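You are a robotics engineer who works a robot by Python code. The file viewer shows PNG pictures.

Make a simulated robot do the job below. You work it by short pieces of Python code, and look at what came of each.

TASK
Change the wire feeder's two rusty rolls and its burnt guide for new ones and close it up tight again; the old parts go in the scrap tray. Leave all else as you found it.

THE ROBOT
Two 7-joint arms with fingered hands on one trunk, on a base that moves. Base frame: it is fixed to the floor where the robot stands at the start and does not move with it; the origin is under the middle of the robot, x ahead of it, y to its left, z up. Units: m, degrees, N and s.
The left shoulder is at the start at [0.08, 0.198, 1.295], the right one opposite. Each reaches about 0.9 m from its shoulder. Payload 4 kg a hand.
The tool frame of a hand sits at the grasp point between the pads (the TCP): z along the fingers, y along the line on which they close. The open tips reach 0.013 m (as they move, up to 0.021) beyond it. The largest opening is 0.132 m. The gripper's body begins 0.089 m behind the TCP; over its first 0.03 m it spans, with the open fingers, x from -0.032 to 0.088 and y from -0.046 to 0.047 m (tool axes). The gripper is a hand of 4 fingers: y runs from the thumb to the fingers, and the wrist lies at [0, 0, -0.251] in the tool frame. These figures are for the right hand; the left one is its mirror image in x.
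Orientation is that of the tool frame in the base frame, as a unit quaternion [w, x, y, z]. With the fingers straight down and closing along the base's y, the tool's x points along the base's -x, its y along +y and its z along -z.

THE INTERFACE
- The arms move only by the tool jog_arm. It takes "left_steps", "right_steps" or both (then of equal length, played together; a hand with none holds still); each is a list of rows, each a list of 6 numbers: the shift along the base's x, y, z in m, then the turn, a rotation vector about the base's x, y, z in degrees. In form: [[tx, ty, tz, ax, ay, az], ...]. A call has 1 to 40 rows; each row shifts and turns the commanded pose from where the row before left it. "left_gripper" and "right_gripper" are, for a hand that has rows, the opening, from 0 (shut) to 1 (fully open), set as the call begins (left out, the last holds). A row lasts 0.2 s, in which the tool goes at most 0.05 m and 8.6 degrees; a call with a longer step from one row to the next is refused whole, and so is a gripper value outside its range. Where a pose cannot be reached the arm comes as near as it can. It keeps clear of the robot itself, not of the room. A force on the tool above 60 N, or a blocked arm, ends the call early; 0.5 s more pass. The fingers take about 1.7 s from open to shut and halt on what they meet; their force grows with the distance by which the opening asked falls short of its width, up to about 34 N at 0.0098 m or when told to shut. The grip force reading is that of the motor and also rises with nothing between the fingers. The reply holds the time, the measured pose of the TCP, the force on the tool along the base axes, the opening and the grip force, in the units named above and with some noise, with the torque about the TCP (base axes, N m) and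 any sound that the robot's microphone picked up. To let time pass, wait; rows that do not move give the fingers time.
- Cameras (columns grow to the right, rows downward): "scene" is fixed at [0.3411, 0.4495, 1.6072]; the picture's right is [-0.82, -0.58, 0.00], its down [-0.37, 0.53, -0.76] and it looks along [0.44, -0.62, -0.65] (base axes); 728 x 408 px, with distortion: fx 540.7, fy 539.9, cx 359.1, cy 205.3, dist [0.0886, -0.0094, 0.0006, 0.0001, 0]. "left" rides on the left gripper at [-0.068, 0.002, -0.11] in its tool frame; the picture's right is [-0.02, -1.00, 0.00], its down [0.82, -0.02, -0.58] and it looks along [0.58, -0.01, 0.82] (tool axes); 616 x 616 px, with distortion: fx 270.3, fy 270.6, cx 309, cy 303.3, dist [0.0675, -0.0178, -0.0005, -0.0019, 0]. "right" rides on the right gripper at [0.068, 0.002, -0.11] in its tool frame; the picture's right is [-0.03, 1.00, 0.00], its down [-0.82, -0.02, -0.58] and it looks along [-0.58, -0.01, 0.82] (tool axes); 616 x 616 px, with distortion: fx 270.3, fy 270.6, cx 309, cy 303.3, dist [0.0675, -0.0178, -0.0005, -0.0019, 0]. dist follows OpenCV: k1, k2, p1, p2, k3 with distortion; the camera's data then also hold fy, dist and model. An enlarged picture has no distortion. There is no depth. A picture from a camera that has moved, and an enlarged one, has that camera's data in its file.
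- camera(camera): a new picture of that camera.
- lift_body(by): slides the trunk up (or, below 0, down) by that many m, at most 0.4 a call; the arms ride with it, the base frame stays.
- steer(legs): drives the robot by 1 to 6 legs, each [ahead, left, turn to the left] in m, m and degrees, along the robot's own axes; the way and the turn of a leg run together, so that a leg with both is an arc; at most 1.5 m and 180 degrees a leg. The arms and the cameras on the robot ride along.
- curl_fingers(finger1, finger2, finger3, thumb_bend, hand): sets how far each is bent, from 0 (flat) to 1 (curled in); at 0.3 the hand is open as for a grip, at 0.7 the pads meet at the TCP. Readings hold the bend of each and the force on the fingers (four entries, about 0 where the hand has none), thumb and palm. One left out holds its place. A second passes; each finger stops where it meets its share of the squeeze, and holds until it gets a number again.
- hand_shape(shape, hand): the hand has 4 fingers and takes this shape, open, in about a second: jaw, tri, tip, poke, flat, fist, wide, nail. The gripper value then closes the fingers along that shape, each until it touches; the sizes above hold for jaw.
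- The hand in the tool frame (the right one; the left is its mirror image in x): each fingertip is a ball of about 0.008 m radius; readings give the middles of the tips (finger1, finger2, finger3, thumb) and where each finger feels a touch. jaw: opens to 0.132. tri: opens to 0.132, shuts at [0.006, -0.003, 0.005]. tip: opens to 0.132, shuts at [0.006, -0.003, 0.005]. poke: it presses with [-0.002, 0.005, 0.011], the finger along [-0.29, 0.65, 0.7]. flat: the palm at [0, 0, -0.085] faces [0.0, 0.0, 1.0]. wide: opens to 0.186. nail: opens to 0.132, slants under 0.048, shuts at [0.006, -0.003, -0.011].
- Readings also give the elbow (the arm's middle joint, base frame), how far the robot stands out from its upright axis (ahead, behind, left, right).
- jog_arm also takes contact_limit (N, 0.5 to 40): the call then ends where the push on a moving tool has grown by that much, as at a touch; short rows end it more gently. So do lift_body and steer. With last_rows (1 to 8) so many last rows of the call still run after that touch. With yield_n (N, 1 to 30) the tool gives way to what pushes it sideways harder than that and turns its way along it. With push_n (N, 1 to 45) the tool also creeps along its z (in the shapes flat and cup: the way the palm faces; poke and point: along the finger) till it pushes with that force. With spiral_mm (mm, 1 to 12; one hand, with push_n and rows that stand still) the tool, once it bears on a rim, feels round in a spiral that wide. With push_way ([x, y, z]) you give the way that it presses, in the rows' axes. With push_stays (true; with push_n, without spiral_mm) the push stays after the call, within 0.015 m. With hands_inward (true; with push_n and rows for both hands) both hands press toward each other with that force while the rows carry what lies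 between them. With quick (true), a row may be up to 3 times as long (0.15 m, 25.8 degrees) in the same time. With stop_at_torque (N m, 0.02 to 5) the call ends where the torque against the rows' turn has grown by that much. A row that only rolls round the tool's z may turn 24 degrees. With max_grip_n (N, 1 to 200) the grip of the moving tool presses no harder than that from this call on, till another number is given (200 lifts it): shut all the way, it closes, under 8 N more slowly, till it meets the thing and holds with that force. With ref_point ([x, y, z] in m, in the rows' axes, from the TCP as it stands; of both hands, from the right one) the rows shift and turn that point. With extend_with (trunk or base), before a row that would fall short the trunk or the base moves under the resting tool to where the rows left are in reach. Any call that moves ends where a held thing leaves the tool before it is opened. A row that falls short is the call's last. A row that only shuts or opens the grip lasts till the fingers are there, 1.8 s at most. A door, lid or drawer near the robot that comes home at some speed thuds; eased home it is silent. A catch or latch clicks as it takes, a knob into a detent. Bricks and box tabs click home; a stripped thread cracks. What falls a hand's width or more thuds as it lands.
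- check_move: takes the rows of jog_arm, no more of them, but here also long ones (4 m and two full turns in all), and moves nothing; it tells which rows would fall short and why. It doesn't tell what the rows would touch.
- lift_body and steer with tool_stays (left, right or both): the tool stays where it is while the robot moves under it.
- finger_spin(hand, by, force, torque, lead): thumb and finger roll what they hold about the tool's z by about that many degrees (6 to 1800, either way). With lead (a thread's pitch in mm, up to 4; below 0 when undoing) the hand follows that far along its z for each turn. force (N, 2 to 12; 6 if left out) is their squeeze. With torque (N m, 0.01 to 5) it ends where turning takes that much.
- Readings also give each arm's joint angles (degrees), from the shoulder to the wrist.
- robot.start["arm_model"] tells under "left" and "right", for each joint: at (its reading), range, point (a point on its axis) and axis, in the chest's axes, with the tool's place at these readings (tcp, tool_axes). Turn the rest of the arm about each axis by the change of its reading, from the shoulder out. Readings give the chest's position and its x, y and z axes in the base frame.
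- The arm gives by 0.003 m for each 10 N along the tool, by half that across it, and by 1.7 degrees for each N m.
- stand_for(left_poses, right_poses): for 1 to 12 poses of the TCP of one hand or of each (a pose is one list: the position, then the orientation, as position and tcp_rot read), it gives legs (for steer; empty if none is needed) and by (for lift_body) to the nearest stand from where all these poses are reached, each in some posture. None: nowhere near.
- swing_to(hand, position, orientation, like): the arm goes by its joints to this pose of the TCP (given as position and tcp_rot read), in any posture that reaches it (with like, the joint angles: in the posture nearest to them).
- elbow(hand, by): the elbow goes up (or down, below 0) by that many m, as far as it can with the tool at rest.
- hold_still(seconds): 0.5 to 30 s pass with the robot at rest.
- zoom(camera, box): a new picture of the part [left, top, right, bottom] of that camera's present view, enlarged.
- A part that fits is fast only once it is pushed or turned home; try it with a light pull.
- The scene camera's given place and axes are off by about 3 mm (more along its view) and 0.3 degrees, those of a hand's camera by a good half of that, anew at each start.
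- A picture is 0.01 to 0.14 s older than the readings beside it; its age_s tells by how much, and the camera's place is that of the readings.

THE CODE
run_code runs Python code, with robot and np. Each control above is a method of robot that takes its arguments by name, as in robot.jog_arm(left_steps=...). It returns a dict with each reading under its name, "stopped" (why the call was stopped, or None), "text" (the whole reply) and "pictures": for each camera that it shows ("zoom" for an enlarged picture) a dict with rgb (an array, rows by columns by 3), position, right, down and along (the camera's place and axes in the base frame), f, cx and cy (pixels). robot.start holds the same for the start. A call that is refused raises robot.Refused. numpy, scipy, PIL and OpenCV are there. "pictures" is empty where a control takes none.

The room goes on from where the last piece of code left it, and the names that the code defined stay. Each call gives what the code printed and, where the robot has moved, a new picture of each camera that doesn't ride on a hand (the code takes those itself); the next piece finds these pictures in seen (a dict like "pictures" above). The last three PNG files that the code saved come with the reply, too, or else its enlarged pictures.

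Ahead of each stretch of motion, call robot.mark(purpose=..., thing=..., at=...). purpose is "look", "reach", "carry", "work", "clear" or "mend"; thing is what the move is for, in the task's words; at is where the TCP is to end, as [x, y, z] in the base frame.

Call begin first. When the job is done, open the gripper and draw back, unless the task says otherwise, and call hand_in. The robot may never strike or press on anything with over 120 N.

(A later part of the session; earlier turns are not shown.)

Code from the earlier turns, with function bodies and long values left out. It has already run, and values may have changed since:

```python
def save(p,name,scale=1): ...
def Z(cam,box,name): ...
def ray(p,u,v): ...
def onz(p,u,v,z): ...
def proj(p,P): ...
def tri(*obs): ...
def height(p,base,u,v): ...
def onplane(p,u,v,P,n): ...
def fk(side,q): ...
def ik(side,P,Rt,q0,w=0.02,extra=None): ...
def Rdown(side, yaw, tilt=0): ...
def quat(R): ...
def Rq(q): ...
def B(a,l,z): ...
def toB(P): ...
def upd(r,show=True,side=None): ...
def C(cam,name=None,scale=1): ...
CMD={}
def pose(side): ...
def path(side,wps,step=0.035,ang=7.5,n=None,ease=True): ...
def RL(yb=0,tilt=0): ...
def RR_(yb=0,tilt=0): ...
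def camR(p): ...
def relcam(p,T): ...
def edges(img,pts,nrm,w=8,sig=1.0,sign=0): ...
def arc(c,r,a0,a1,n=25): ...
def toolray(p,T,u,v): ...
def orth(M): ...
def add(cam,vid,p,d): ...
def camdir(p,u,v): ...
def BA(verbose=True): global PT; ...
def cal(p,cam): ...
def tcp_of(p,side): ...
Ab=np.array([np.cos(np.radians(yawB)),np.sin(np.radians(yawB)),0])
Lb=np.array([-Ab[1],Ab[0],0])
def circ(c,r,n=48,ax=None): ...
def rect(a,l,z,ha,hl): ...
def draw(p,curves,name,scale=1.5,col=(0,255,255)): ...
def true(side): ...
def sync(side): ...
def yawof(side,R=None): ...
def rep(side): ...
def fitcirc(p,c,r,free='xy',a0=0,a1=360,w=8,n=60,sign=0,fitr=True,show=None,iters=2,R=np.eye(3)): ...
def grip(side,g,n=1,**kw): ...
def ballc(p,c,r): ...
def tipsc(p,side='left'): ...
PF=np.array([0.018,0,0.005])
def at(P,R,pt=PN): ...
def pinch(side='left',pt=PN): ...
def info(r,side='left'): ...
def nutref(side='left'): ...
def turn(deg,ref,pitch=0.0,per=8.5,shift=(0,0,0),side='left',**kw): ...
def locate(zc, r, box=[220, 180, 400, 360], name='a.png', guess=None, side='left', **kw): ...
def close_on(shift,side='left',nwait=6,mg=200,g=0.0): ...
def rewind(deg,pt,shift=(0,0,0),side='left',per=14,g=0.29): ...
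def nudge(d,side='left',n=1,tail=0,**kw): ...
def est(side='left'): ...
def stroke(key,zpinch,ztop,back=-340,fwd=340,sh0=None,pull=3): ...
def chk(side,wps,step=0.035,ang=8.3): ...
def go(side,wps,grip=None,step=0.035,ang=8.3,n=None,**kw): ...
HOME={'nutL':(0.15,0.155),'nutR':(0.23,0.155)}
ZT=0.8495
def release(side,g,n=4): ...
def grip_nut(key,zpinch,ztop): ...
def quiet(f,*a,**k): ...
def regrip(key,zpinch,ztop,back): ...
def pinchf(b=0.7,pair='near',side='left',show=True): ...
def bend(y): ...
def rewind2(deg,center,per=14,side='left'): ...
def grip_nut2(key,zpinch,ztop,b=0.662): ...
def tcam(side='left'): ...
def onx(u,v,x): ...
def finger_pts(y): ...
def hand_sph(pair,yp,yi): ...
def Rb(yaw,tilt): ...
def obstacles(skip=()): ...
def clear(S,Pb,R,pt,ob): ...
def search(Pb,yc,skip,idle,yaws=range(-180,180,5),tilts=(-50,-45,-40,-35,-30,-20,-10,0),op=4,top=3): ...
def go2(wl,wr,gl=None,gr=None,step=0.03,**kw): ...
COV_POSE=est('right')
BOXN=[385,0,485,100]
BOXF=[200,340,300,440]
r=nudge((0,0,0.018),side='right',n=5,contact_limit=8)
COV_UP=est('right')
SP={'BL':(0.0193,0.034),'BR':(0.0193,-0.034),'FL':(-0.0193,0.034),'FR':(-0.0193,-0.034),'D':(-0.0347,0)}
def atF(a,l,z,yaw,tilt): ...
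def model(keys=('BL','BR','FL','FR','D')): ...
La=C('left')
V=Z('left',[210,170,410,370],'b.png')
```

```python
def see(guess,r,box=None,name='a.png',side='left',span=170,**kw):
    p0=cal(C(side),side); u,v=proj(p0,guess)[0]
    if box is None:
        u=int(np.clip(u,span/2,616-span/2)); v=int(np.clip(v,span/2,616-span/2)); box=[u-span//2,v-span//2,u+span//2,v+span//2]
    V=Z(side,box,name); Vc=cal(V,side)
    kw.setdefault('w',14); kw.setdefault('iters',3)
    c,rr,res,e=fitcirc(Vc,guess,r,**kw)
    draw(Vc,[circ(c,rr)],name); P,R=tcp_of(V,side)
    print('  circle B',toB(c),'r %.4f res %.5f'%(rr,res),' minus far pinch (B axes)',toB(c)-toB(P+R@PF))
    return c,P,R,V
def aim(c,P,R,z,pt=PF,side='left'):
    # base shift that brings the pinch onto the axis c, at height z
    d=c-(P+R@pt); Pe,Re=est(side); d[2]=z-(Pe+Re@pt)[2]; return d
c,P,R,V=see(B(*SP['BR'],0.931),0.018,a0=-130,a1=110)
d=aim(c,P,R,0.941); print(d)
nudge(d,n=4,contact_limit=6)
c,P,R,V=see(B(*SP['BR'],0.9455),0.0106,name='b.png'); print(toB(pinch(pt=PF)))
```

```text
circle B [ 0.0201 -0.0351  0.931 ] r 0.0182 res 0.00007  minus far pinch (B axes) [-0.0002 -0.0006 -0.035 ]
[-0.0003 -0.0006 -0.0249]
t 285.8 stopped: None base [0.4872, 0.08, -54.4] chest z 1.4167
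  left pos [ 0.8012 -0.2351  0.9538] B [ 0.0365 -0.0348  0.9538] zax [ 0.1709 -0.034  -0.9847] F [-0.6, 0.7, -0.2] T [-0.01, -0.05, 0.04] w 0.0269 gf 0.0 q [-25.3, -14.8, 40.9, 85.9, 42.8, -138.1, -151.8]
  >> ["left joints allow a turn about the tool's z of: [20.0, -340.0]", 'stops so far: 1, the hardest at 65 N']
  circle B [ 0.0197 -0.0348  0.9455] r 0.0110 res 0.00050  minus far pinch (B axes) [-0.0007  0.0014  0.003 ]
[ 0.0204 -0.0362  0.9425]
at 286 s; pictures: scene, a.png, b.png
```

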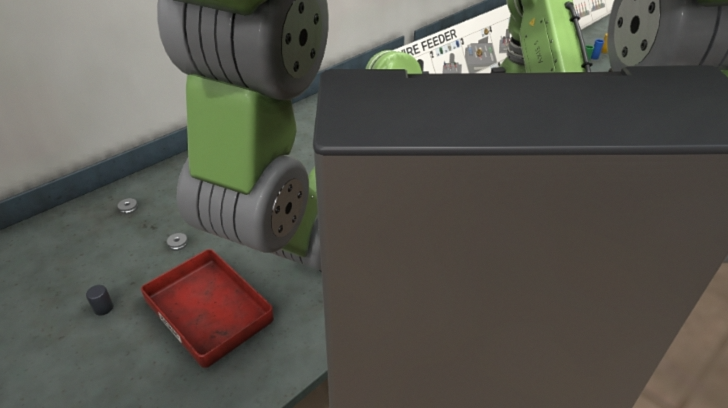

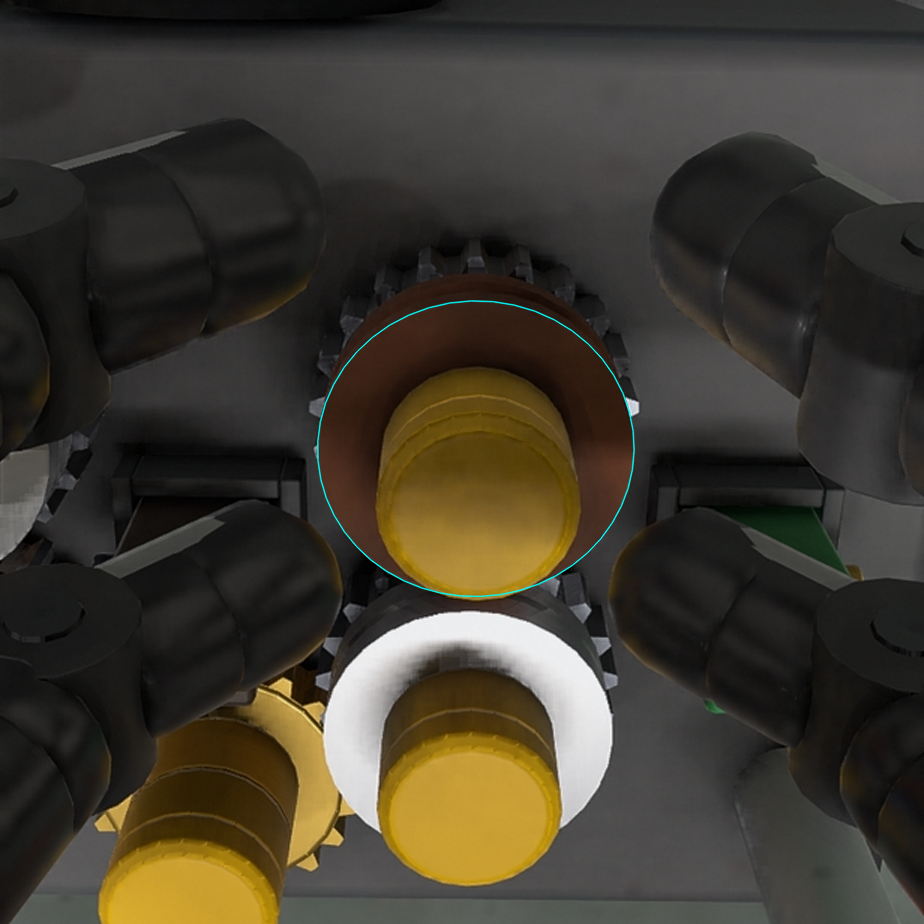

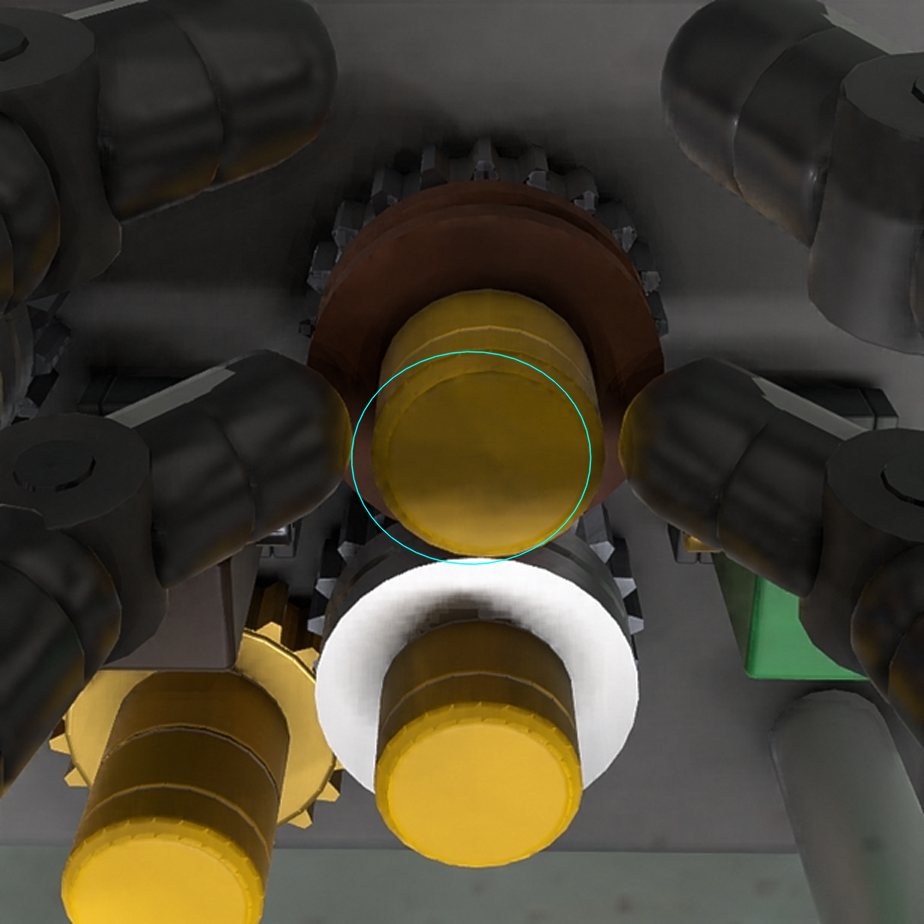

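```python
r=close_on((0,0,0),nwait=9,mg=25); print(toB(pinch(pt=PF)))
BOXP=[225,220,395,390]
CAPREF=Z('left',BOXP,'a.png'); CAPBR_POSE=est()
robot.mark(purpose='work',thing='cap of the back rusty roll',at=list(pose('left')[0]+[0,0,0.02]))
r=nudge((0,0,0.02),n=8,contact_limit=14); info(r); print(toB(pinch(pt=PF)))
Z('left',BOXP,'b.png'); W=Z('right',[255,345,355,445],'c.png')
```

```text
t 289.2 stopped: None base [0.4872, 0.08, -54.4] chest z 1.4167
  left pos [ 0.8003 -0.2339  0.9516] B [ 0.0354 -0.0338  0.9516] zax [ 0.1709 -0.034  -0.9847] F [-2.0, 1.0, -2.9] T [-0.01, -0.02, -0.01] w 0.0039 gf 25.1 q [-25.4, -14.9, 40.8, 86.0, 42.6, -137.9, -151.9]
  w 0.0039 gf 25.1 ff [0.1, 21.8, 21.2, 0.1, 0.1, 0.0] bend [0.71, 0.66, 0.66, 0.71] meanF [-1.03, 0.39, -1.15] F [-2.0, 1.0, -2.9] T [-0.01, -0.02, -0.01]
  tips [[-0.0185, 0.0053, 0.0052], [0.0191, 0.0153, 0.0039], [0.0177, -0.0164, 0.0046], [-0.0183, -0.0042, 0.0036]] touch [None, [0.0176, 0.0114, 0.0045], [0.0179, -0.011, 0.0044], None]
[ 0.02   -0.0349  0.9428]
t 291.3 stopped: None base [0.4871, 0.08, -54.4] chest z 1.4167
  left pos [ 0.8004 -0.2346  0.9714] B [ 0.0357 -0.0344  0.9714] zax [ 0.1707 -0.036  -0.9847] F [-0.1, -0.2, -1.1] T [0.02, -0.01, 0.01] w 0.0039 gf 24.9 q [-25.4, -16.0, 45.1, 85.5, 46.4, -143.1, -148.4]
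  >> ["left joints allow a turn about the tool's z of: [30.0, -330.0]", 'heard: pop', 'stops so far: 1, the hardest at 65 N']
  w 0.0039 gf 24.9 ff [0.0, 21.6, 21.5, 0.0, 0.1, 0.0] bend [0.71, 0.66, 0.66, 0.71] meanF None F [-0.1, -0.2, -1.1] T [0.02, -0.01, 0.01]
  tips [[-0.0185, 0.0053, 0.0052], [0.0191, 0.0153, 0.0039], [0.0179, -0.0164, 0.0043], [-0.0183, -0.0042, 0.0036]] touch [None, [0.0182, 0.0106, 0.005], [0.0181, -0.0113, 0.0052], None]
[ 0.0188 -0.0355  0.9635]
at 291 s; pictures: scene, a.png, b.png, c.png
```

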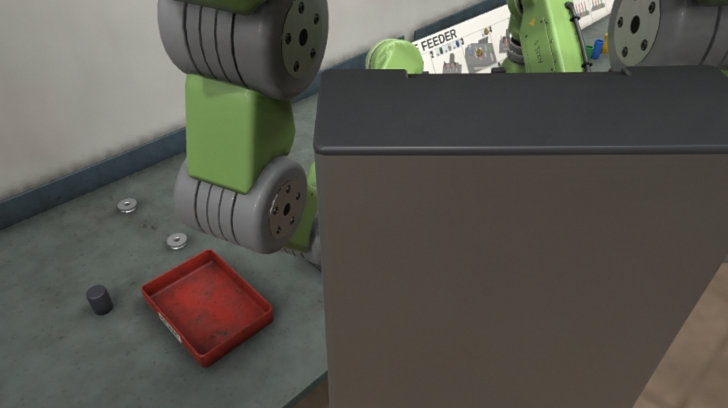

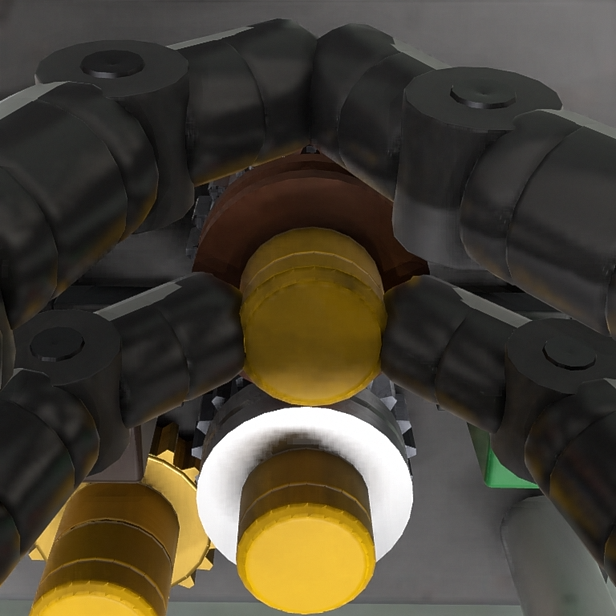

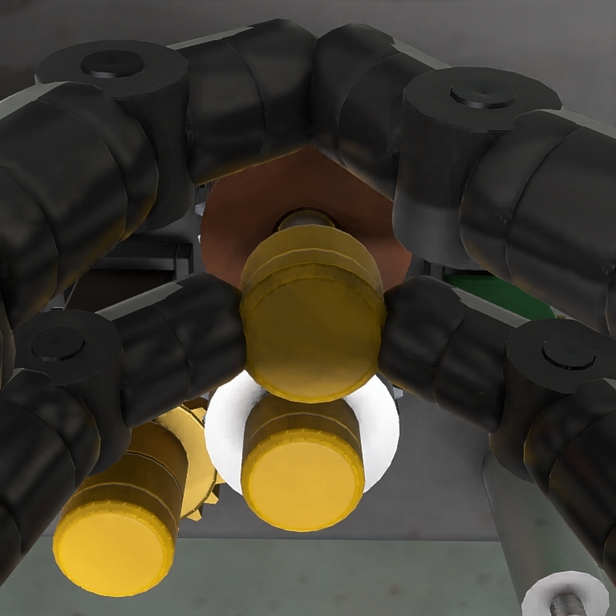

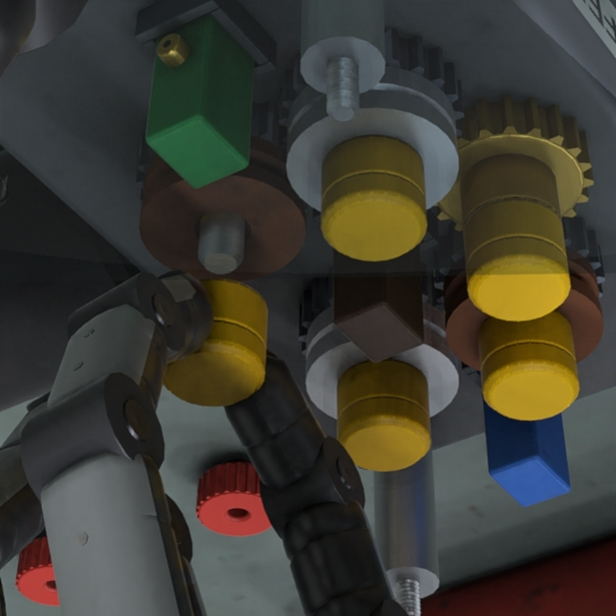

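```python
CMD['left']=est()
a,l=0.225,-0.01
robot.mark(purpose='carry',thing='cap of the back rusty roll',at=list(atF(a,l,0.861,-180,-10)[0]))
go('left',[atF(0.05,-0.033,0.978,-180,-10),atF(0.18,-0.015,0.965,-180,-10),atF(0.22,-0.01,0.93,-180,-10),atF(a,l,0.873,-180,-10)],step=0.03)
r=nudge((0,0,-0.018),n=8,contact_limit=2); print(toB(pinch(pt=PF)))
Z('left',BOXP,'b.png')
robot.mark(purpose='clear',thing='cap of the back rusty roll',at=list(atF(a,l,0.9,-180,-10)[0]))
r=upd(robot.jog_arm(left_steps=[[0]*6],left_gripper=0.22),False); info(r)
c,P,R,V=see(B(a,l,ZT+0.0145),0.0106,name='a.png',a0=100,a1=240,fitr=False)
```

```text
Traceback (most recent call last):
  File "code71", line 4, in <module>
    go('left',[atF(0.05,-0.033,0.978,-180,-10),atF(0.18,-0.015,0.965,-180,-10),atF(0.22,-0.01,0.93,-180,-10),atF(a,l,0.873,-180,-10)],step=0.03)
    ~~^^^^^^^^^^^^^^^^^^^^^^^^^^^^^^^^^^^^^^^^^^^^^^^^^^^^^^^^^^^^^^^^^^^^^^^^^^^^^^^^^^^^^^^^^^^^^^^^^^^^^^^^^^^^^^^^^^^^^^^^^^^^^^^^^^^^^^^^^^
  File "code45", line 9, in go
    if 'every row is in reach' not in t and not kw.get('extend_with'): raise RuntimeError(t)
                                                                       ^^^^^^^^^^^^^^^^^^^^^
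RuntimeError: left hand would fall short: row 8, 9, 10, 11 (row 8: joint 7 at its end (1 is at the shoulder); short by 0.026 m and 0.0 degrees; another posture of the arm reaches the last pose; with extend_with the robot looks for a place from which the rows are in reach)
at 291 s; pictures: scene
```

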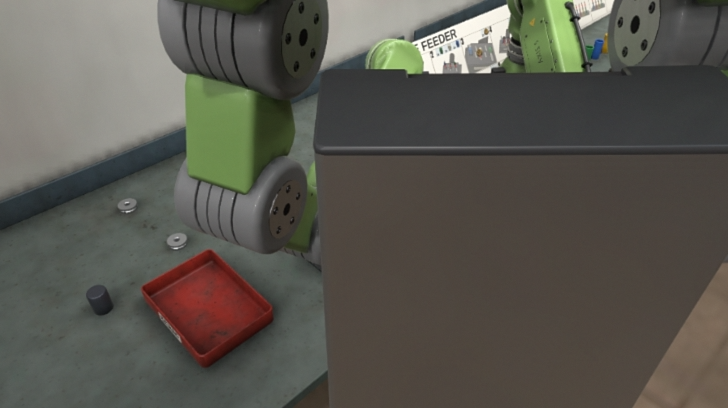

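```python
Y=-145
go('left',[atF(0.05,-0.033,0.978,-175,-10),atF(0.18,-0.015,0.965,-152,-10),atF(0.22,-0.01,0.93,Y,-10),atF(a,l,0.873,Y,-10)],step=0.03)
r=nudge((0,0,-0.018),n=8,contact_limit=2); print(toB(pinch(pt=PF)))
Z('left',BOXP,'b.png')
robot.mark(purpose='clear',thing='cap of the back rusty roll',at=list(atF(a,l,0.9,Y,-10)[0]))
r=upd(robot.jog_arm(left_steps=[[0]*6],left_gripper=0.22),False); info(r)
c,P,R,V=see(B(a,l,ZT+0.0145),0.0106,name='a.png',a0=150,a1=270,fitr=False)
```

```text
t 294.1 stopped: None base [0.4872, 0.08, -54.4] chest z 1.4121
  left pos [ 1.0064 -0.2405  0.8794] B [ 0.2392 -0.0023  0.8794] zax [ 0.1522  0.0695 -0.9859] F [0.3, 0.5, 0.0] T [-0.01, 0.0, 0.03] w 0.0039 gf 24.6 q [-0.3, 13.0, 22.8, 59.9, 28.6, -115.0, -153.6]
  >> ["left joints allow a turn about the tool's z of: [20.0, -330.0]", 'stops so far: 1, the hardest at 65 N']
t 296.1 stopped: stopped in row 8 (left hand): the force on the tool changed by as much as was asked; the commanded pose now lies on the row's line, as far along as the tool got base [0.4872, 0.08, -54.4] chest z 1.4121
  left pos [ 1.0061 -0.2386  0.8701] B [ 0.2386 -0.0005  0.8701] zax [ 0.1522  0.0695 -0.9859] F [-0.2, -0.5, 0.7] T [-0.03, 0.01, -0.01] w 0.004 gf 25.1 q [-0.2, 13.3, 21.6, 59.3, 27.3, -112.6, -154.8]
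  >> ["left joints allow a turn about the tool's z of: [10.0, -330.0]", 'stops so far: 1, the hardest at 65 N', "stopped in row 8 (left hand): the force on the tool changed by as much as was asked; the commanded pose now lies on the row's line, as far along as the tool got"]
[ 0.2249 -0.0106  0.8591]
  w 0.0286 gf 0.0 ff [0.0, 0.0, 0.1, 0.1, 0.0, 0.0] bend [0.61, 0.61, 0.61, 0.61] meanF [0.03, -0.07, 0.22] F [-0.8, -0.1, -0.3] T [0.0, -0.02, 0.01]
  tips [[-0.018, 0.0217, 0.0046], [0.0181, 0.0236, 0.0058], [0.0185, -0.0232, 0.006], [-0.0182, -0.023, 0.0049]] touch None
  circle B [ 0.2262 -0.0097  0.864 ] r 0.0106 res 0.00004  minus far pinch (B axes) [0.0015 0.0008 0.0051]
at 297 s; pictures: scene, b.png, a.png
```

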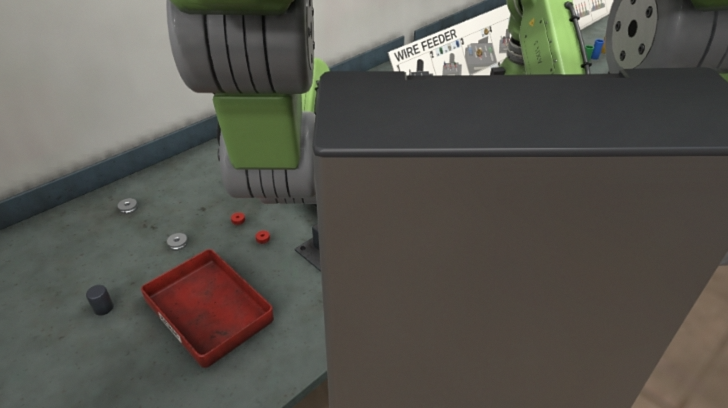

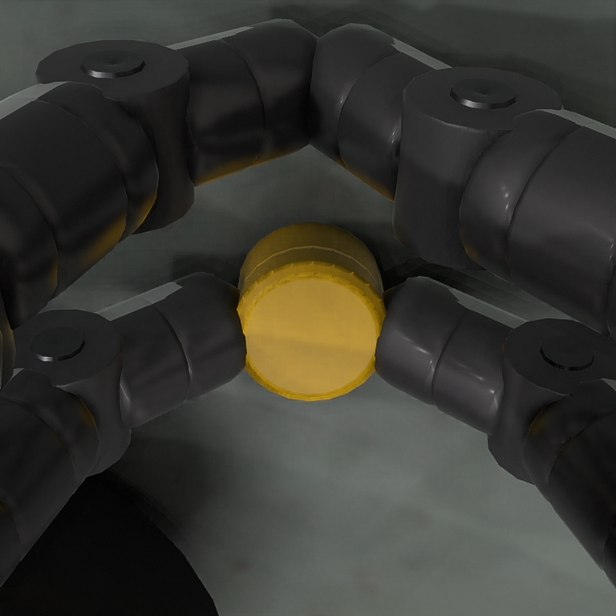

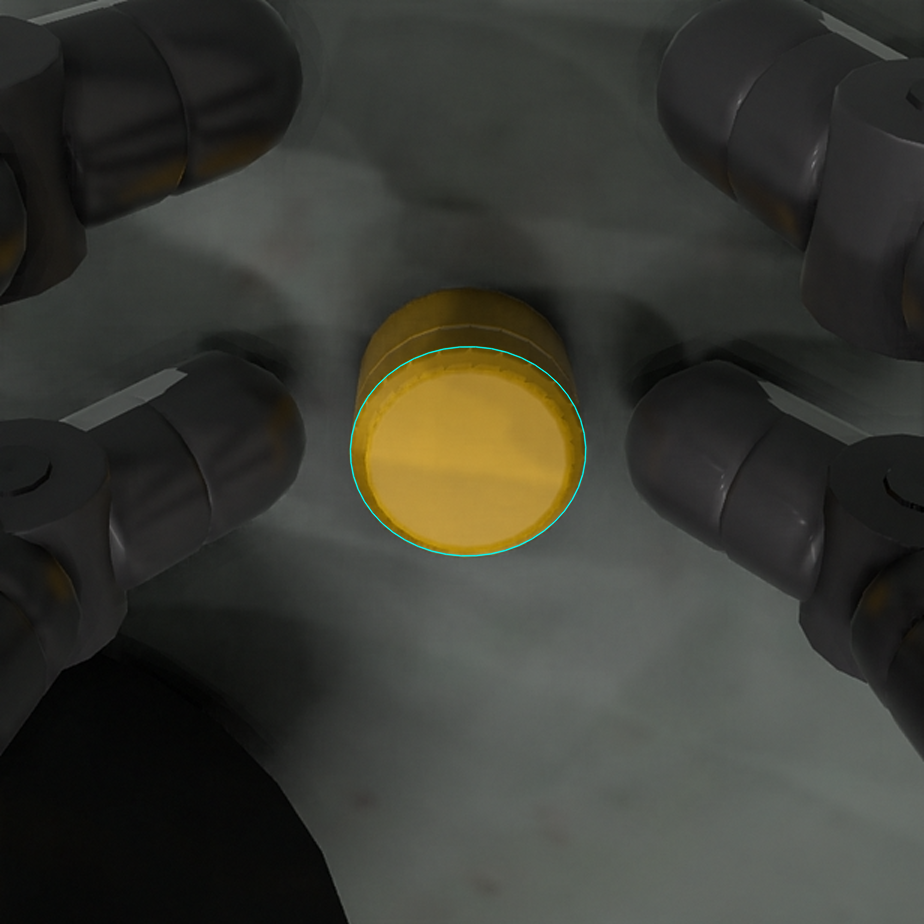

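```python
HOME['capBR']=tuple(toB(c)[:2]); CMD['left']=est()
robot.mark(purpose='reach',thing='burnt guide',at=list(atF(0,0,0.94,-180,-8)[0]))
go('left',[atF(0.225,-0.01,0.89,Y,-10),atF(0.2,-0.008,0.955,-149,-10),atF(0.13,-0.005,0.98,-162,-9),atF(0.02,0,0.978,-178,-8),atF(0,0,0.962,-180,-8)],step=0.03,grip=0.21)
rep('left')
V=Z('left',[210,190,410,390],'b.png'); draw(cal(V,'left'),model(('BL','FL','FR','D'))+[circ(B(*SP['BR'],0.931),0.018),circ(B(*SP['BR'],0.940),0.004)],'b.png')
V2=Z('left',[265,255,355,345],'a.png'); draw(cal(V2,'left'),[rect(0,0,0.9442,0.007,0.009),rect(0,0,0.9145,0.0105,0.0125)],'a.png')
```

```text
t 300.0 stopped: None base [0.4872, 0.08, -54.4] chest z 1.4065
  left pos [ 0.7863 -0.1971  0.9711] B [ 0.0149 -0.0002  0.9711] zax [ 0.1416 -0.0291 -0.9895] F [-0.1, -0.3, -0.4] T [0.02, 0.01, 0.01] w 0.0274 gf 0.1 q [-25.4, -24.4, 49.7, 90.7, 51.6, -147.8, -144.1]
  >> ["left joints allow a turn about the tool's z of: [40.0, -330.0]", 'stops so far: 1, the hardest at 65 N']
  true left B [ 0.0165 -0.0013  0.9691] yaw 180.18 z [ 0.142  -0.0276 -0.9895] cmd err mm [-0.8486 -1.1584 -0.3321] [-0.1393 -0.2958  0.1633]
at 300 s; pictures: scene, b.png, a.png
```

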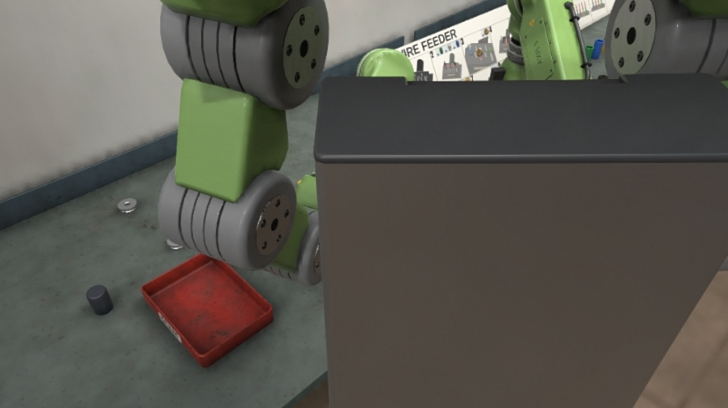

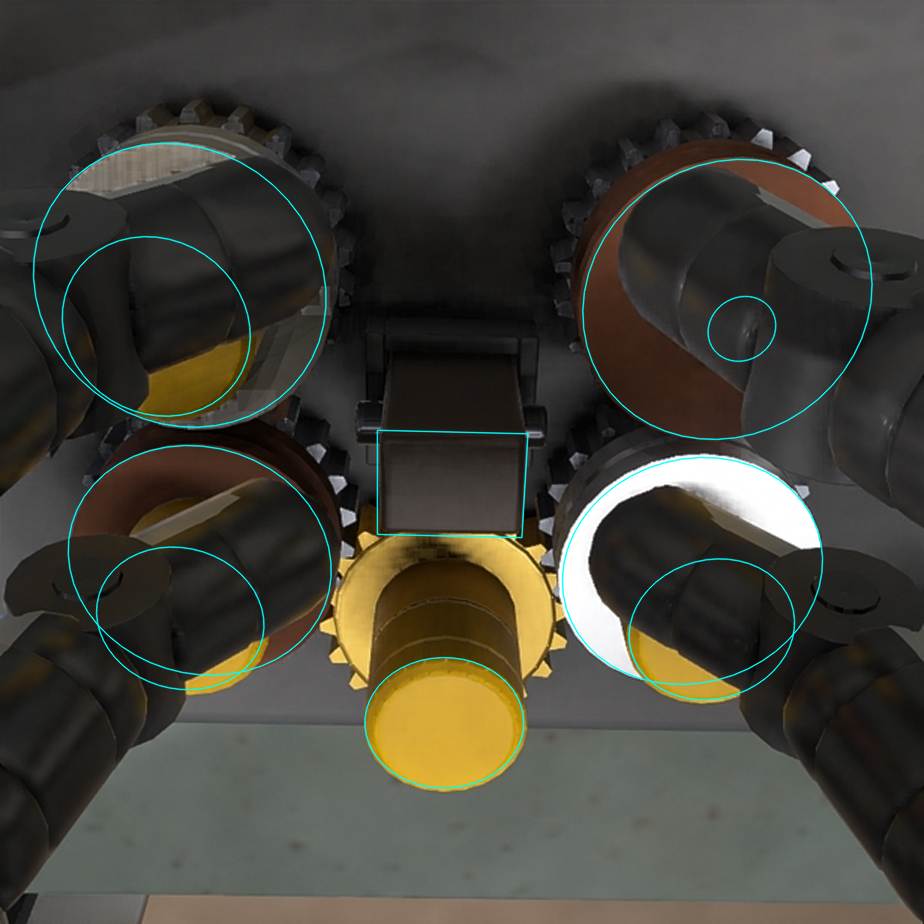

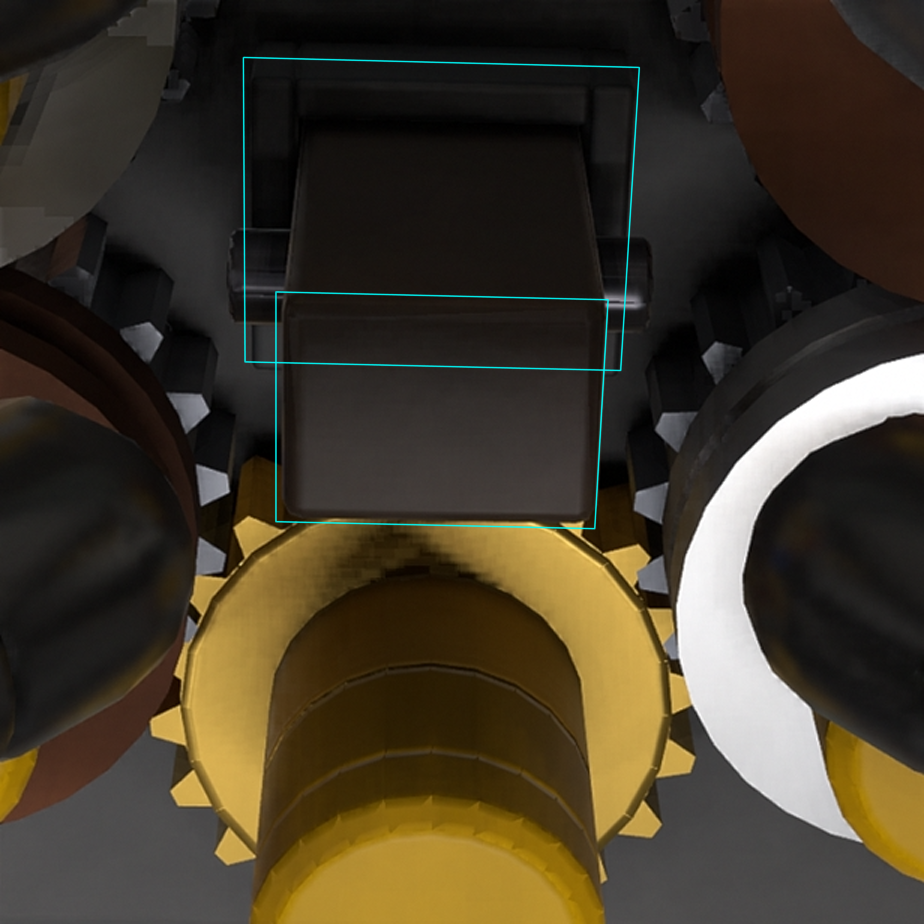

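```python
P,R=true('left'); d=aim(B(0.0004,0,0),P,R,0.9398); print(d)
rows=[[*map(float,d*[0.5,0.5,0.15]),0,0,0]]*2+[[0,0,float(d[2]*0.7/3),0,0,0]]*3
r=upd(robot.jog_arm(left_steps=rows,left_gripper=0.17,contact_limit=5),True,'left'); info(r); print(toB(pinch(pt=PF)))
V=Z('left',BOXP,'a.png'); draw(cal(V,'left'),[rect(0,0,0.9442,0.0067,0.0087)],'a.png')
W=Z('right',[255,345,355,445],'c.png')
```

```text
[ 0.0012  0.0012 -0.0228]
t 301.4 stopped: None base [0.4872, 0.08, -54.4] chest z 1.4065
  left pos [ 0.7913 -0.1968  0.949 ] B [0.0197 0.0011 0.949 ] zax [ 0.1399 -0.0267 -0.9898] F [0.2, -0.1, 0.5] T [0.02, 0.03, 0.01] w 0.0232 gf 0.0 q [-24.5, -23.1, 44.5, 92.0, 47.5, -142.1, -148.9]
  w 0.0232 gf 0.0 ff [0.0, 0.5, 0.0, 0.0, 0.0, 0.0] bend [0.63, 0.64, 0.63, 0.63] meanF None F [0.2, -0.1, 0.5] T [0.02, 0.03, 0.01]
  tips [[-0.0181, 0.0192, 0.0053], [0.0185, 0.0183, 0.0051], [0.0181, -0.0182, 0.0055], [-0.0179, -0.0189, 0.0048]] touch [None, [0.0144, 0.0177, 0.0139], None, None]
[ 0.0028 -0.0002  0.9406]
at 301 s; pictures: scene, a.png, c.png
```

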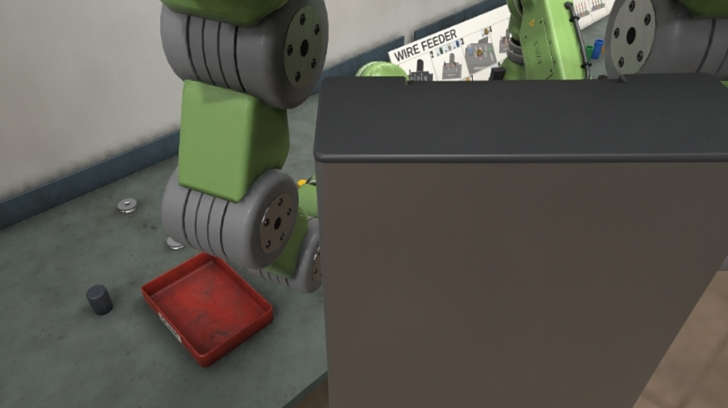

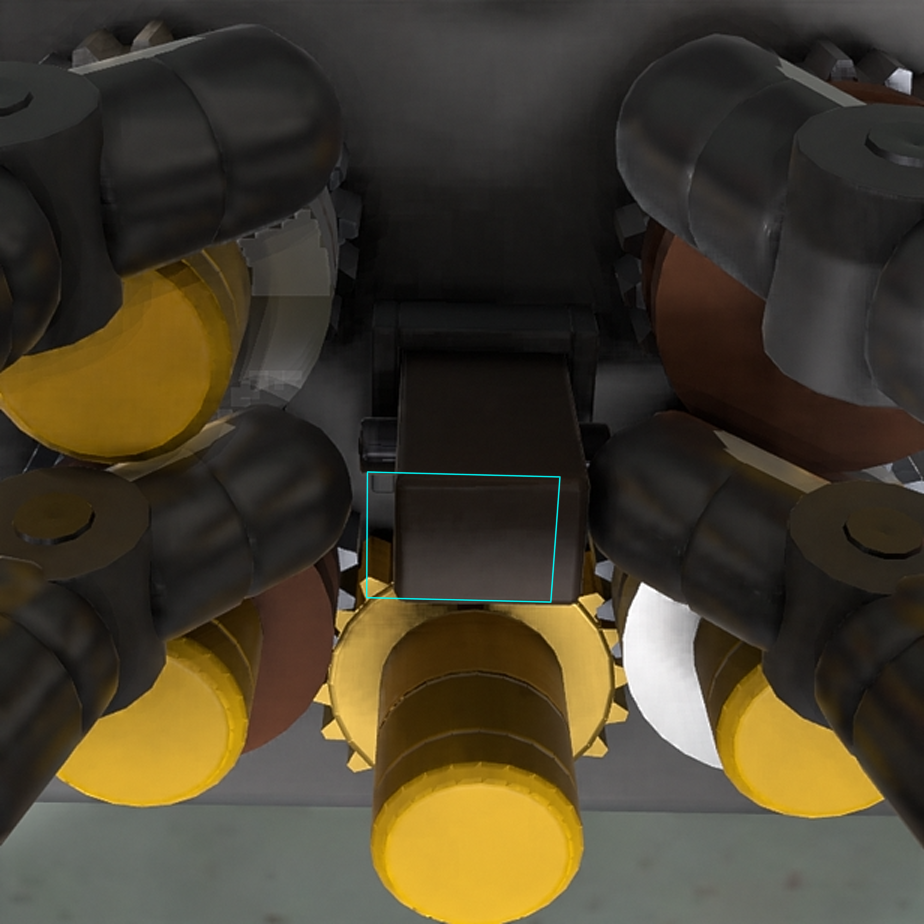

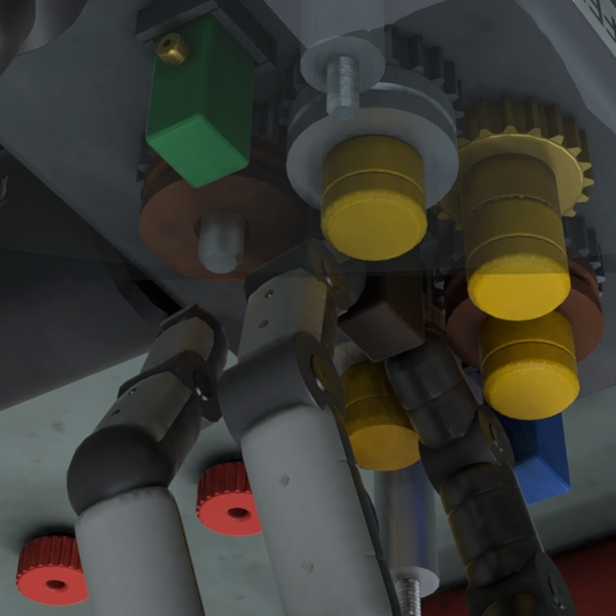

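```python
nudge(-0.0028*Ab-0.0022*Lb+[0,0,0.0005],tail=1,contact_limit=5)
V=Z('left',BOXP,'a.png')
r=close_on((0,0,0),nwait=8,mg=20); print(toB(pinch(pt=PF)))
GREF=Z('left',BOXP,'b.png'); G_POSE=est()
robot.mark(purpose='work',thing='burnt guide',at=list(pose('left')[0]+[0,0,0.045]))
if min(r['left_finger forces'][1:3])>5:
    r=nudge((0,0,0.012),n=5,contact_limit=14); info(r); print(toB(pinch(pt=PF)))
    GREF2=Z('left',BOXP,'c.png')
```

```text
t 302.0 stopped: None base [0.4872, 0.08, -54.4] chest z 1.4073
  left pos [ 0.7875 -0.1972  0.9489] B [ 0.0161 -0.      0.9489] zax [ 0.1418 -0.027  -0.9895] F [1.9, -0.5, 1.1] T [0.02, -0.03, -0.04] w 0.0227 gf 0.1 q [-25.4, -23.2, 44.7, 91.8, 47.4, -142.2, -148.2]
  >> ["left joints allow a turn about the tool's z of: [30.0, -330.0]", 'stops so far: 1, the hardest at 65 N']
t 304.9 stopped: None base [0.4872, 0.08, -54.4] chest z 1.4072
  left pos [ 0.7864 -0.1978  0.9476] B [ 0.0151 -0.0008  0.9476] zax [ 0.1398 -0.027  -0.9898] F [0.7, 0.6, 0.4] T [0.03, 0.04, -0.05] w 0.0026 gf 19.7 q [-25.3, -23.2, 44.7, 91.8, 47.5, -142.3, -148.2]
  w 0.0026 gf 19.7 ff [0.1, 17.6, 16.9, 0.0, 0.1, 0.1] bend [0.71, 0.67, 0.67, 0.7] meanF [1.52, -0.34, 1.1] F [0.7, 0.6, 0.4] T [0.03, 0.04, -0.05]
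  tips [[-0.0184, 0.006, 0.0041], [0.0178, 0.0126, 0.0041], [0.0173, -0.0142, 0.0041], [-0.018, -0.0028, 0.0046]] touch [None, [0.0189, 0.0103, 0.003], [0.0177, -0.0101, 0.0035], None]
[-0.0002 -0.0009  0.9398]
t 306.3 stopped: None base [0.4871, 0.08, -54.4] chest z 1.4072
  left pos [ 0.7873 -0.1987  0.9599] B [ 0.0162 -0.0015  0.9599] zax [ 0.1396 -0.029  -0.9898] F [-0.5, -0.7, 0.8] T [0.01, 0.0, 0.04] w 0.0026 gf 20.2 q [-25.5, -24.0, 47.4, 91.2, 49.6, -145.1, -146.1]
  >> ["left joints allow a turn about the tool's z of: [40.0, -330.0]", 'stops so far: 1, the hardest at 65 N']
  w 0.0026 gf 20.2 ff [0.1, 16.8, 16.8, 0.0, 0.0, 0.0] bend [0.71, 0.67, 0.67, 0.7] meanF None F [-0.5, -0.7, 0.8] T [0.01, 0.0, 0.04]
  tips [[-0.0184, 0.006, 0.0041], [0.0178, 0.0126, 0.0041], [0.0174, -0.0148, 0.0045], [-0.018, -0.0028, 0.0046]] touch [None, [0.0183, 0.0083, 0.0038], [0.0182, -0.0103, 0.0036], None]
[-0.0021 -0.0025  0.9511]
at 306 s; pictures: scene, a.png, b.png, c.png
```

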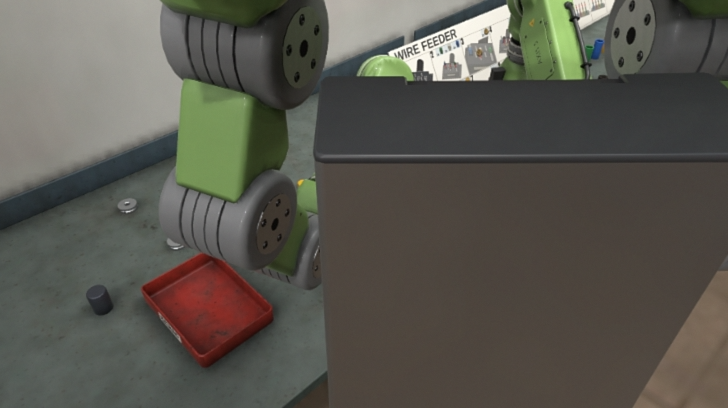

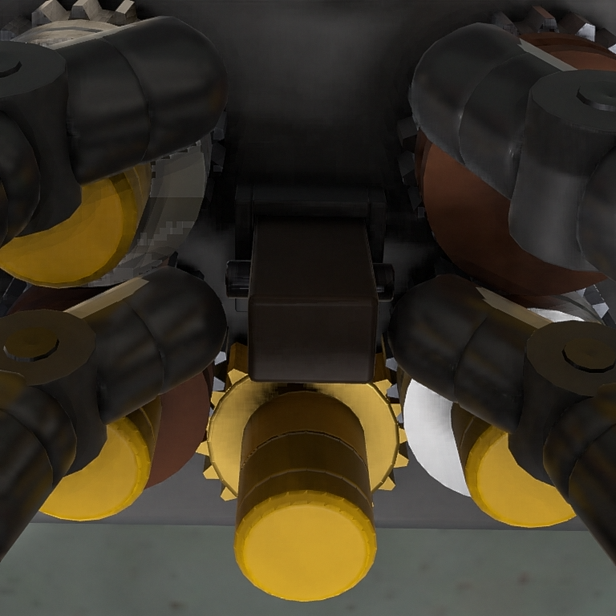

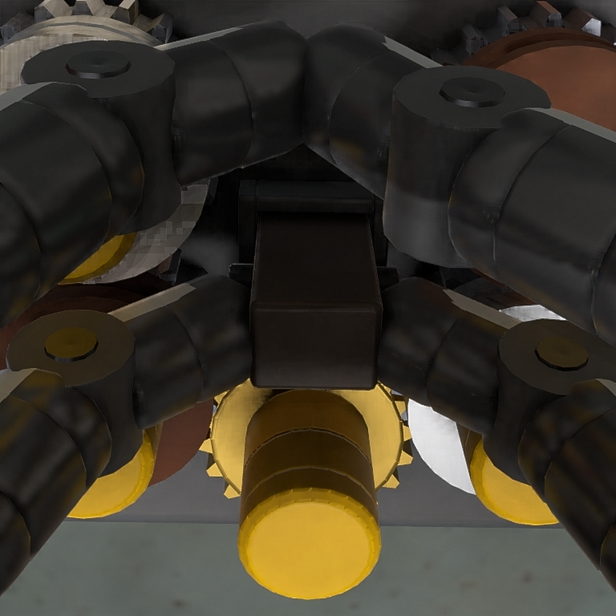

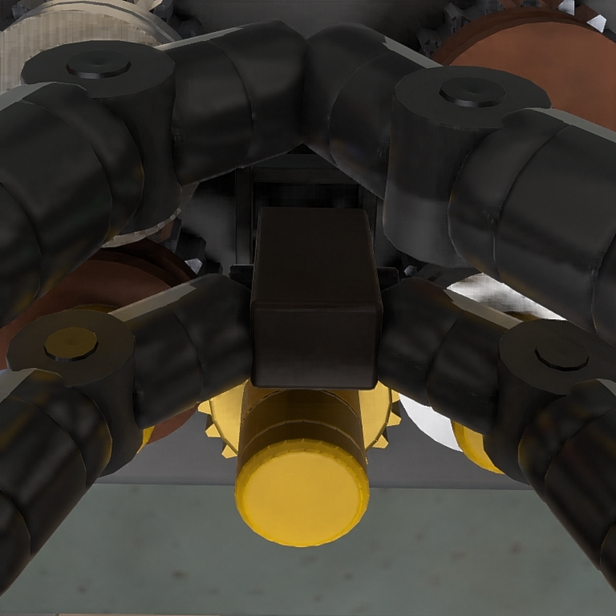

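```python
CMD['left']=est()
def tray_path(a,l,Y,tilt,y0,zend,start):
    return [atF(*start,1.0,y0,tilt),atF(0.10,0.03,1.0,y0+(Y-y0)*0.3,tilt),atF(0.19,0.16,0.975,y0+(Y-y0)*0.65,tilt),atF(a+0.02,l-0.03,0.95,y0+(Y-y0)*0.95,tilt),atF(a,l,0.925,Y,tilt),atF(a,l,zend,Y,tilt)]
for Y in (-120,-90,-45,0):
    print('guide',Y,chk('left',tray_path(0.135,0.36,Y,-8,-180,0.883,(0,0)))[:130])
for a,l in ((0.11,0.305),(0.06,0.32)):
  for Y in (-90,-60,-30,0):
    for tl in (-20,-33):
        print('roll',a,Y,tl,chk('left',tray_path(a,l,Y,tl,-180,0.861,(0,0)))[:130])
```

```text
guide -120 every row is in reach
guide -90 every row is in reach
guide -45 every row is in reach
guide 0 left hand would fall short: row 21 (row 21: the arm would meet the robot's body; short by 0.007 m and 2.0 degrees; another posture
roll 0.11 -90 -20 every row is in reach
roll 0.11 -90 -33 every row is in reach
roll 0.11 -60 -20 left hand would fall short: row 16 (row 16: the arm would meet the robot's body; short by 0.02 m and 5.0 degrees; another posture 
roll 0.11 -60 -33 every row is in reach
roll 0.11 -30 -20 left hand would fall short: row 19, 20 (row 19: the arm would meet the robot's body; short by 0.02 m and 7.0 degrees; another post
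roll 0.11 -30 -33 left hand would fall short: row 21 (row 21: joint 3, 6 at its end (1 is at the shoulder); short by 0.023 m and 8.0 degrees; anothe
roll 0.11 0 -20 left hand would fall short: row 23, 24 (row 23: the arm would meet the robot's body; short by 0.014 m and 6.0 degrees; another pos
roll 0.11 0 -33 left hand would fall short: row 22, 23, 24 (row 22: joint 3, 6 at its end (1 is at the shoulder); short by 0.007 m and 3.0 degrees
roll 0.06 -90 -20 left hand would fall short: row 15 (row 15: the arm would meet the robot's body; short by 0.034 m and 5.0 degrees; another posture
roll 0.06 -90 -33 left hand would fall short: row 17, 18, 19 (row 17: the arm would meet the robot's body; short by 0.035 m and 5.0 degrees; another
roll 0.06 -60 -20 left hand would fall short: row 15, 16, 17, 18 (row 15: the arm would meet the robot's body; short by 0.023 m and 4.0 degrees; ano
roll 0.06 -60 -33 left hand would fall short: row 16, 17, 18, 19, 20 (row 16: the arm would meet the robot's body; short by 0.022 m and 4.0 degrees;
roll 0.06 -30 -20 left hand would fall short: row 17, 18, 19, 20 (row 17: the arm would meet the robot's body; short by 0.029 m and 7.0 degrees; ano
roll 0.06 -30 -33 left hand would fall short: row 19, 20, 21 (row 19: joint 3, 6 at its end (1 is at the shoulder); short by 0.03 m and 8.0 degrees;
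roll 0.06 0 -20 left hand would fall short: row 21, 22, 23, 24 (row 21: the arm would meet the robot's body; short by 0.022 m and 7.0 degrees; ano
roll 0.06 0 -33 left hand would fall short: row 21, 22, 23, 24 (row 21: joint 3, 6 at its end (1 is at the shoulder); short by 0.026 m and 8.0 deg
at 306 s; pictures: scene
```

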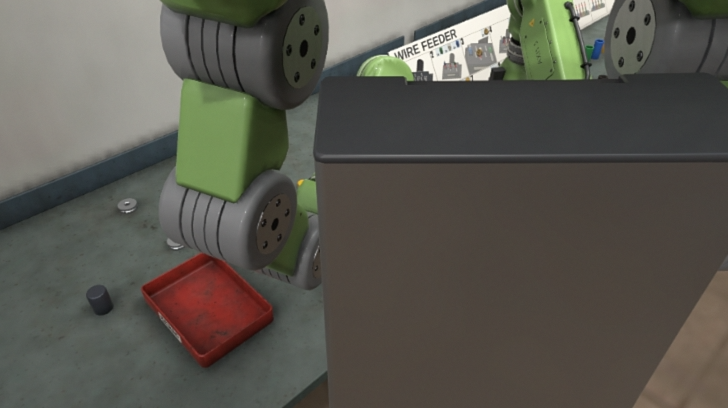

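```python
def tray_path(a,l,Y,tilt,y0,zend,start,zc=0.925):
    return [atF(*start,0.995,y0,tilt),atF(0.11,0.02,0.995,y0+(Y-y0)*0.3,tilt),atF(0.21,0.17,0.96,y0+(Y-y0)*0.7,tilt),atF(0.2,l-0.02,zc+0.005,Y,tilt),atF(a,l,zc,Y,tilt),atF(a,l,zend,Y,tilt)]
for a,l in ((0.05,0.33),(0.07,0.33),(0.05,0.3),(0.07,0.30)):
  for Y in (-110,-90,-60):
    print('guide',a,l,Y,chk('left',tray_path(a,l,Y,-8,-180,0.883,(0,0),0.93))[:110])
for a,l in ((0.11,0.30),(0.11,0.345),(0.065,0.31),(0.065,0.34)):
    for tl in (-20,-33):
        print('roll',a,l,tl,chk('left',tray_path(a,l,-90,tl,-180,0.861,(0,0),0.905))[:110])
La=C('left'); 
Ss=cal(seen['scene'],'scene'); zt2=Z('scene',[130,235,290,375],'a.png')
```

```text
guide 0.05 0.33 -110 left hand would fall short: row 20, 21 (row 20: the arm would meet the robot's body; short by 0.009 m and 0.0 
guide 0.05 0.33 -90 left hand would fall short: row 18 (row 18: the arm would meet the robot's body; short by 0.021 m and 0.0 degr
guide 0.05 0.33 -60 left hand would fall short: row 19 (row 19: the arm would meet the robot's body; short by 0.02 m and 0.0 degre
guide 0.07 0.33 -110 every row is in reach
guide 0.07 0.33 -90 left hand would fall short: row 19 (row 19: the arm would meet the robot's body; short by 0.033 m and 0.0 degr
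guide 0.07 0.33 -60 left hand would fall short: row 19 (row 19: the arm would meet the robot's body; short by 0.032 m and 0.0 degr
guide 0.05 0.3 -110 left hand would fall short: row 18 (row 18: the arm would meet the robot's body; short by 0.021 m and 0.0 degr
guide 0.05 0.3 -90 left hand would fall short: row 17 (row 17: the arm would meet the robot's body; short by 0.019 m and 0.0 degr
guide 0.05 0.3 -60 left hand would fall short: row 19 (row 19: the arm would meet the robot's body; short by 0.031 m and 0.0 degr
guide 0.07 0.3 -110 left hand would fall short: row 18 (row 18: the arm would meet the robot's body; short by 0.01 m and 0.0 degre
guide 0.07 0.3 -90 left hand would fall short: row 18 (row 18: the arm would meet the robot's body; short by 0.022 m and 0.0 degr
guide 0.07 0.3 -60 left hand would fall short: row 18 (row 18: the arm would meet the robot's body; short by 0.008 m and 0.0 degr
roll 0.11 0.3 -20 every row is in reach
roll 0.11 0.3 -33 every row is in reach
roll 0.11 0.345 -20 every row is in reach
roll 0.11 0.345 -33 every row is in reach
roll 0.065 0.31 -20 every row is in reach
roll 0.065 0.31 -33 every row is in reach
roll 0.065 0.34 -20 every row is in reach
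roll 0.065 0.34 -33 every row is in reach
at 306 s; pictures: scene, a.png
```

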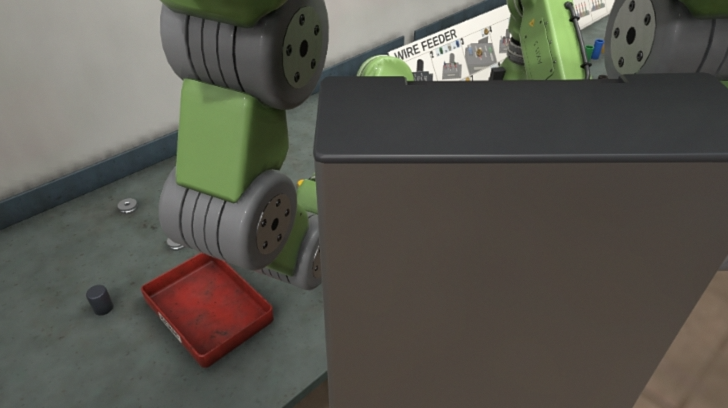

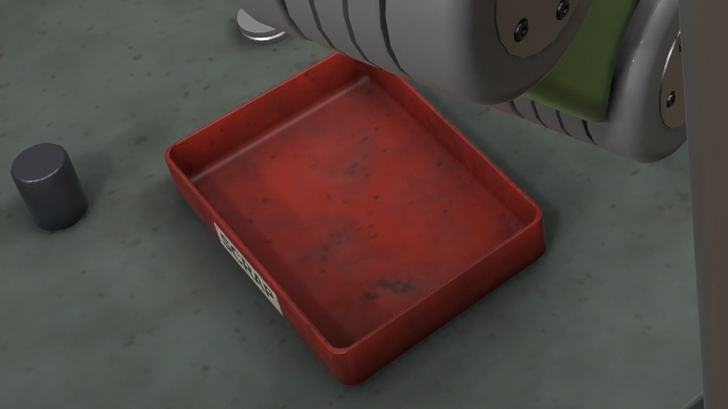

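```python
zc_=cal(zt2,'scene'); b=onz(zc_,351,384,ZT); hh=height(zc_,b,341,355); print(toB(b),hh)
print([toB(onz(zc_,*uv,hh[0])) for uv in [(166,152),(341,353),(543,212)]])
a,l,Y=0.125,0.33,-90
robot.mark(purpose='carry',thing='burnt guide',at=list(atF(a,l,0.884,Y,-8)[0]))
go('left',[atF(0,-0.001,0.995,-180,-8),atF(0.11,0.02,0.998,-155,-8),atF(0.21,0.17,0.97,-115,-8),atF(0.19,l-0.03,0.94,Y,-8),atF(a,l,0.93,Y,-8),atF(a,l,0.897,Y,-8)],step=0.035)
La=C('left','a.png',1.5)
```

```text
[-0.0201  0.3888  0.8495] (np.float64(0.8769270384234519), np.float64(0.000307867730696599))
[array([0.1757, 0.3889, 0.8769]), array([-0.019 ,  0.3885,  0.8769]), array([-0.0175,  0.2537,  0.8769])]
t 310.4 stopped: None base [0.4872, 0.08, -54.4] chest z 1.3998
  left pos [0.9593 0.125  0.906 ] B [0.1256 0.3483 0.906 ] zax [ 0.0229  0.1382 -0.9901] F [0.2, 0.1, 0.2] T [0.02, -0.02, -0.02] w 0.0025 gf 20.1 q [45.9, -38.1, 47.2, 96.6, 41.0, -133.5, -135.1]
  >> ["left joints allow a turn about the tool's z of: [40.0, 0.0]", 'stops so far: 1, the hardest at 65 N']
at 310 s; pictures: scene, a.png
```

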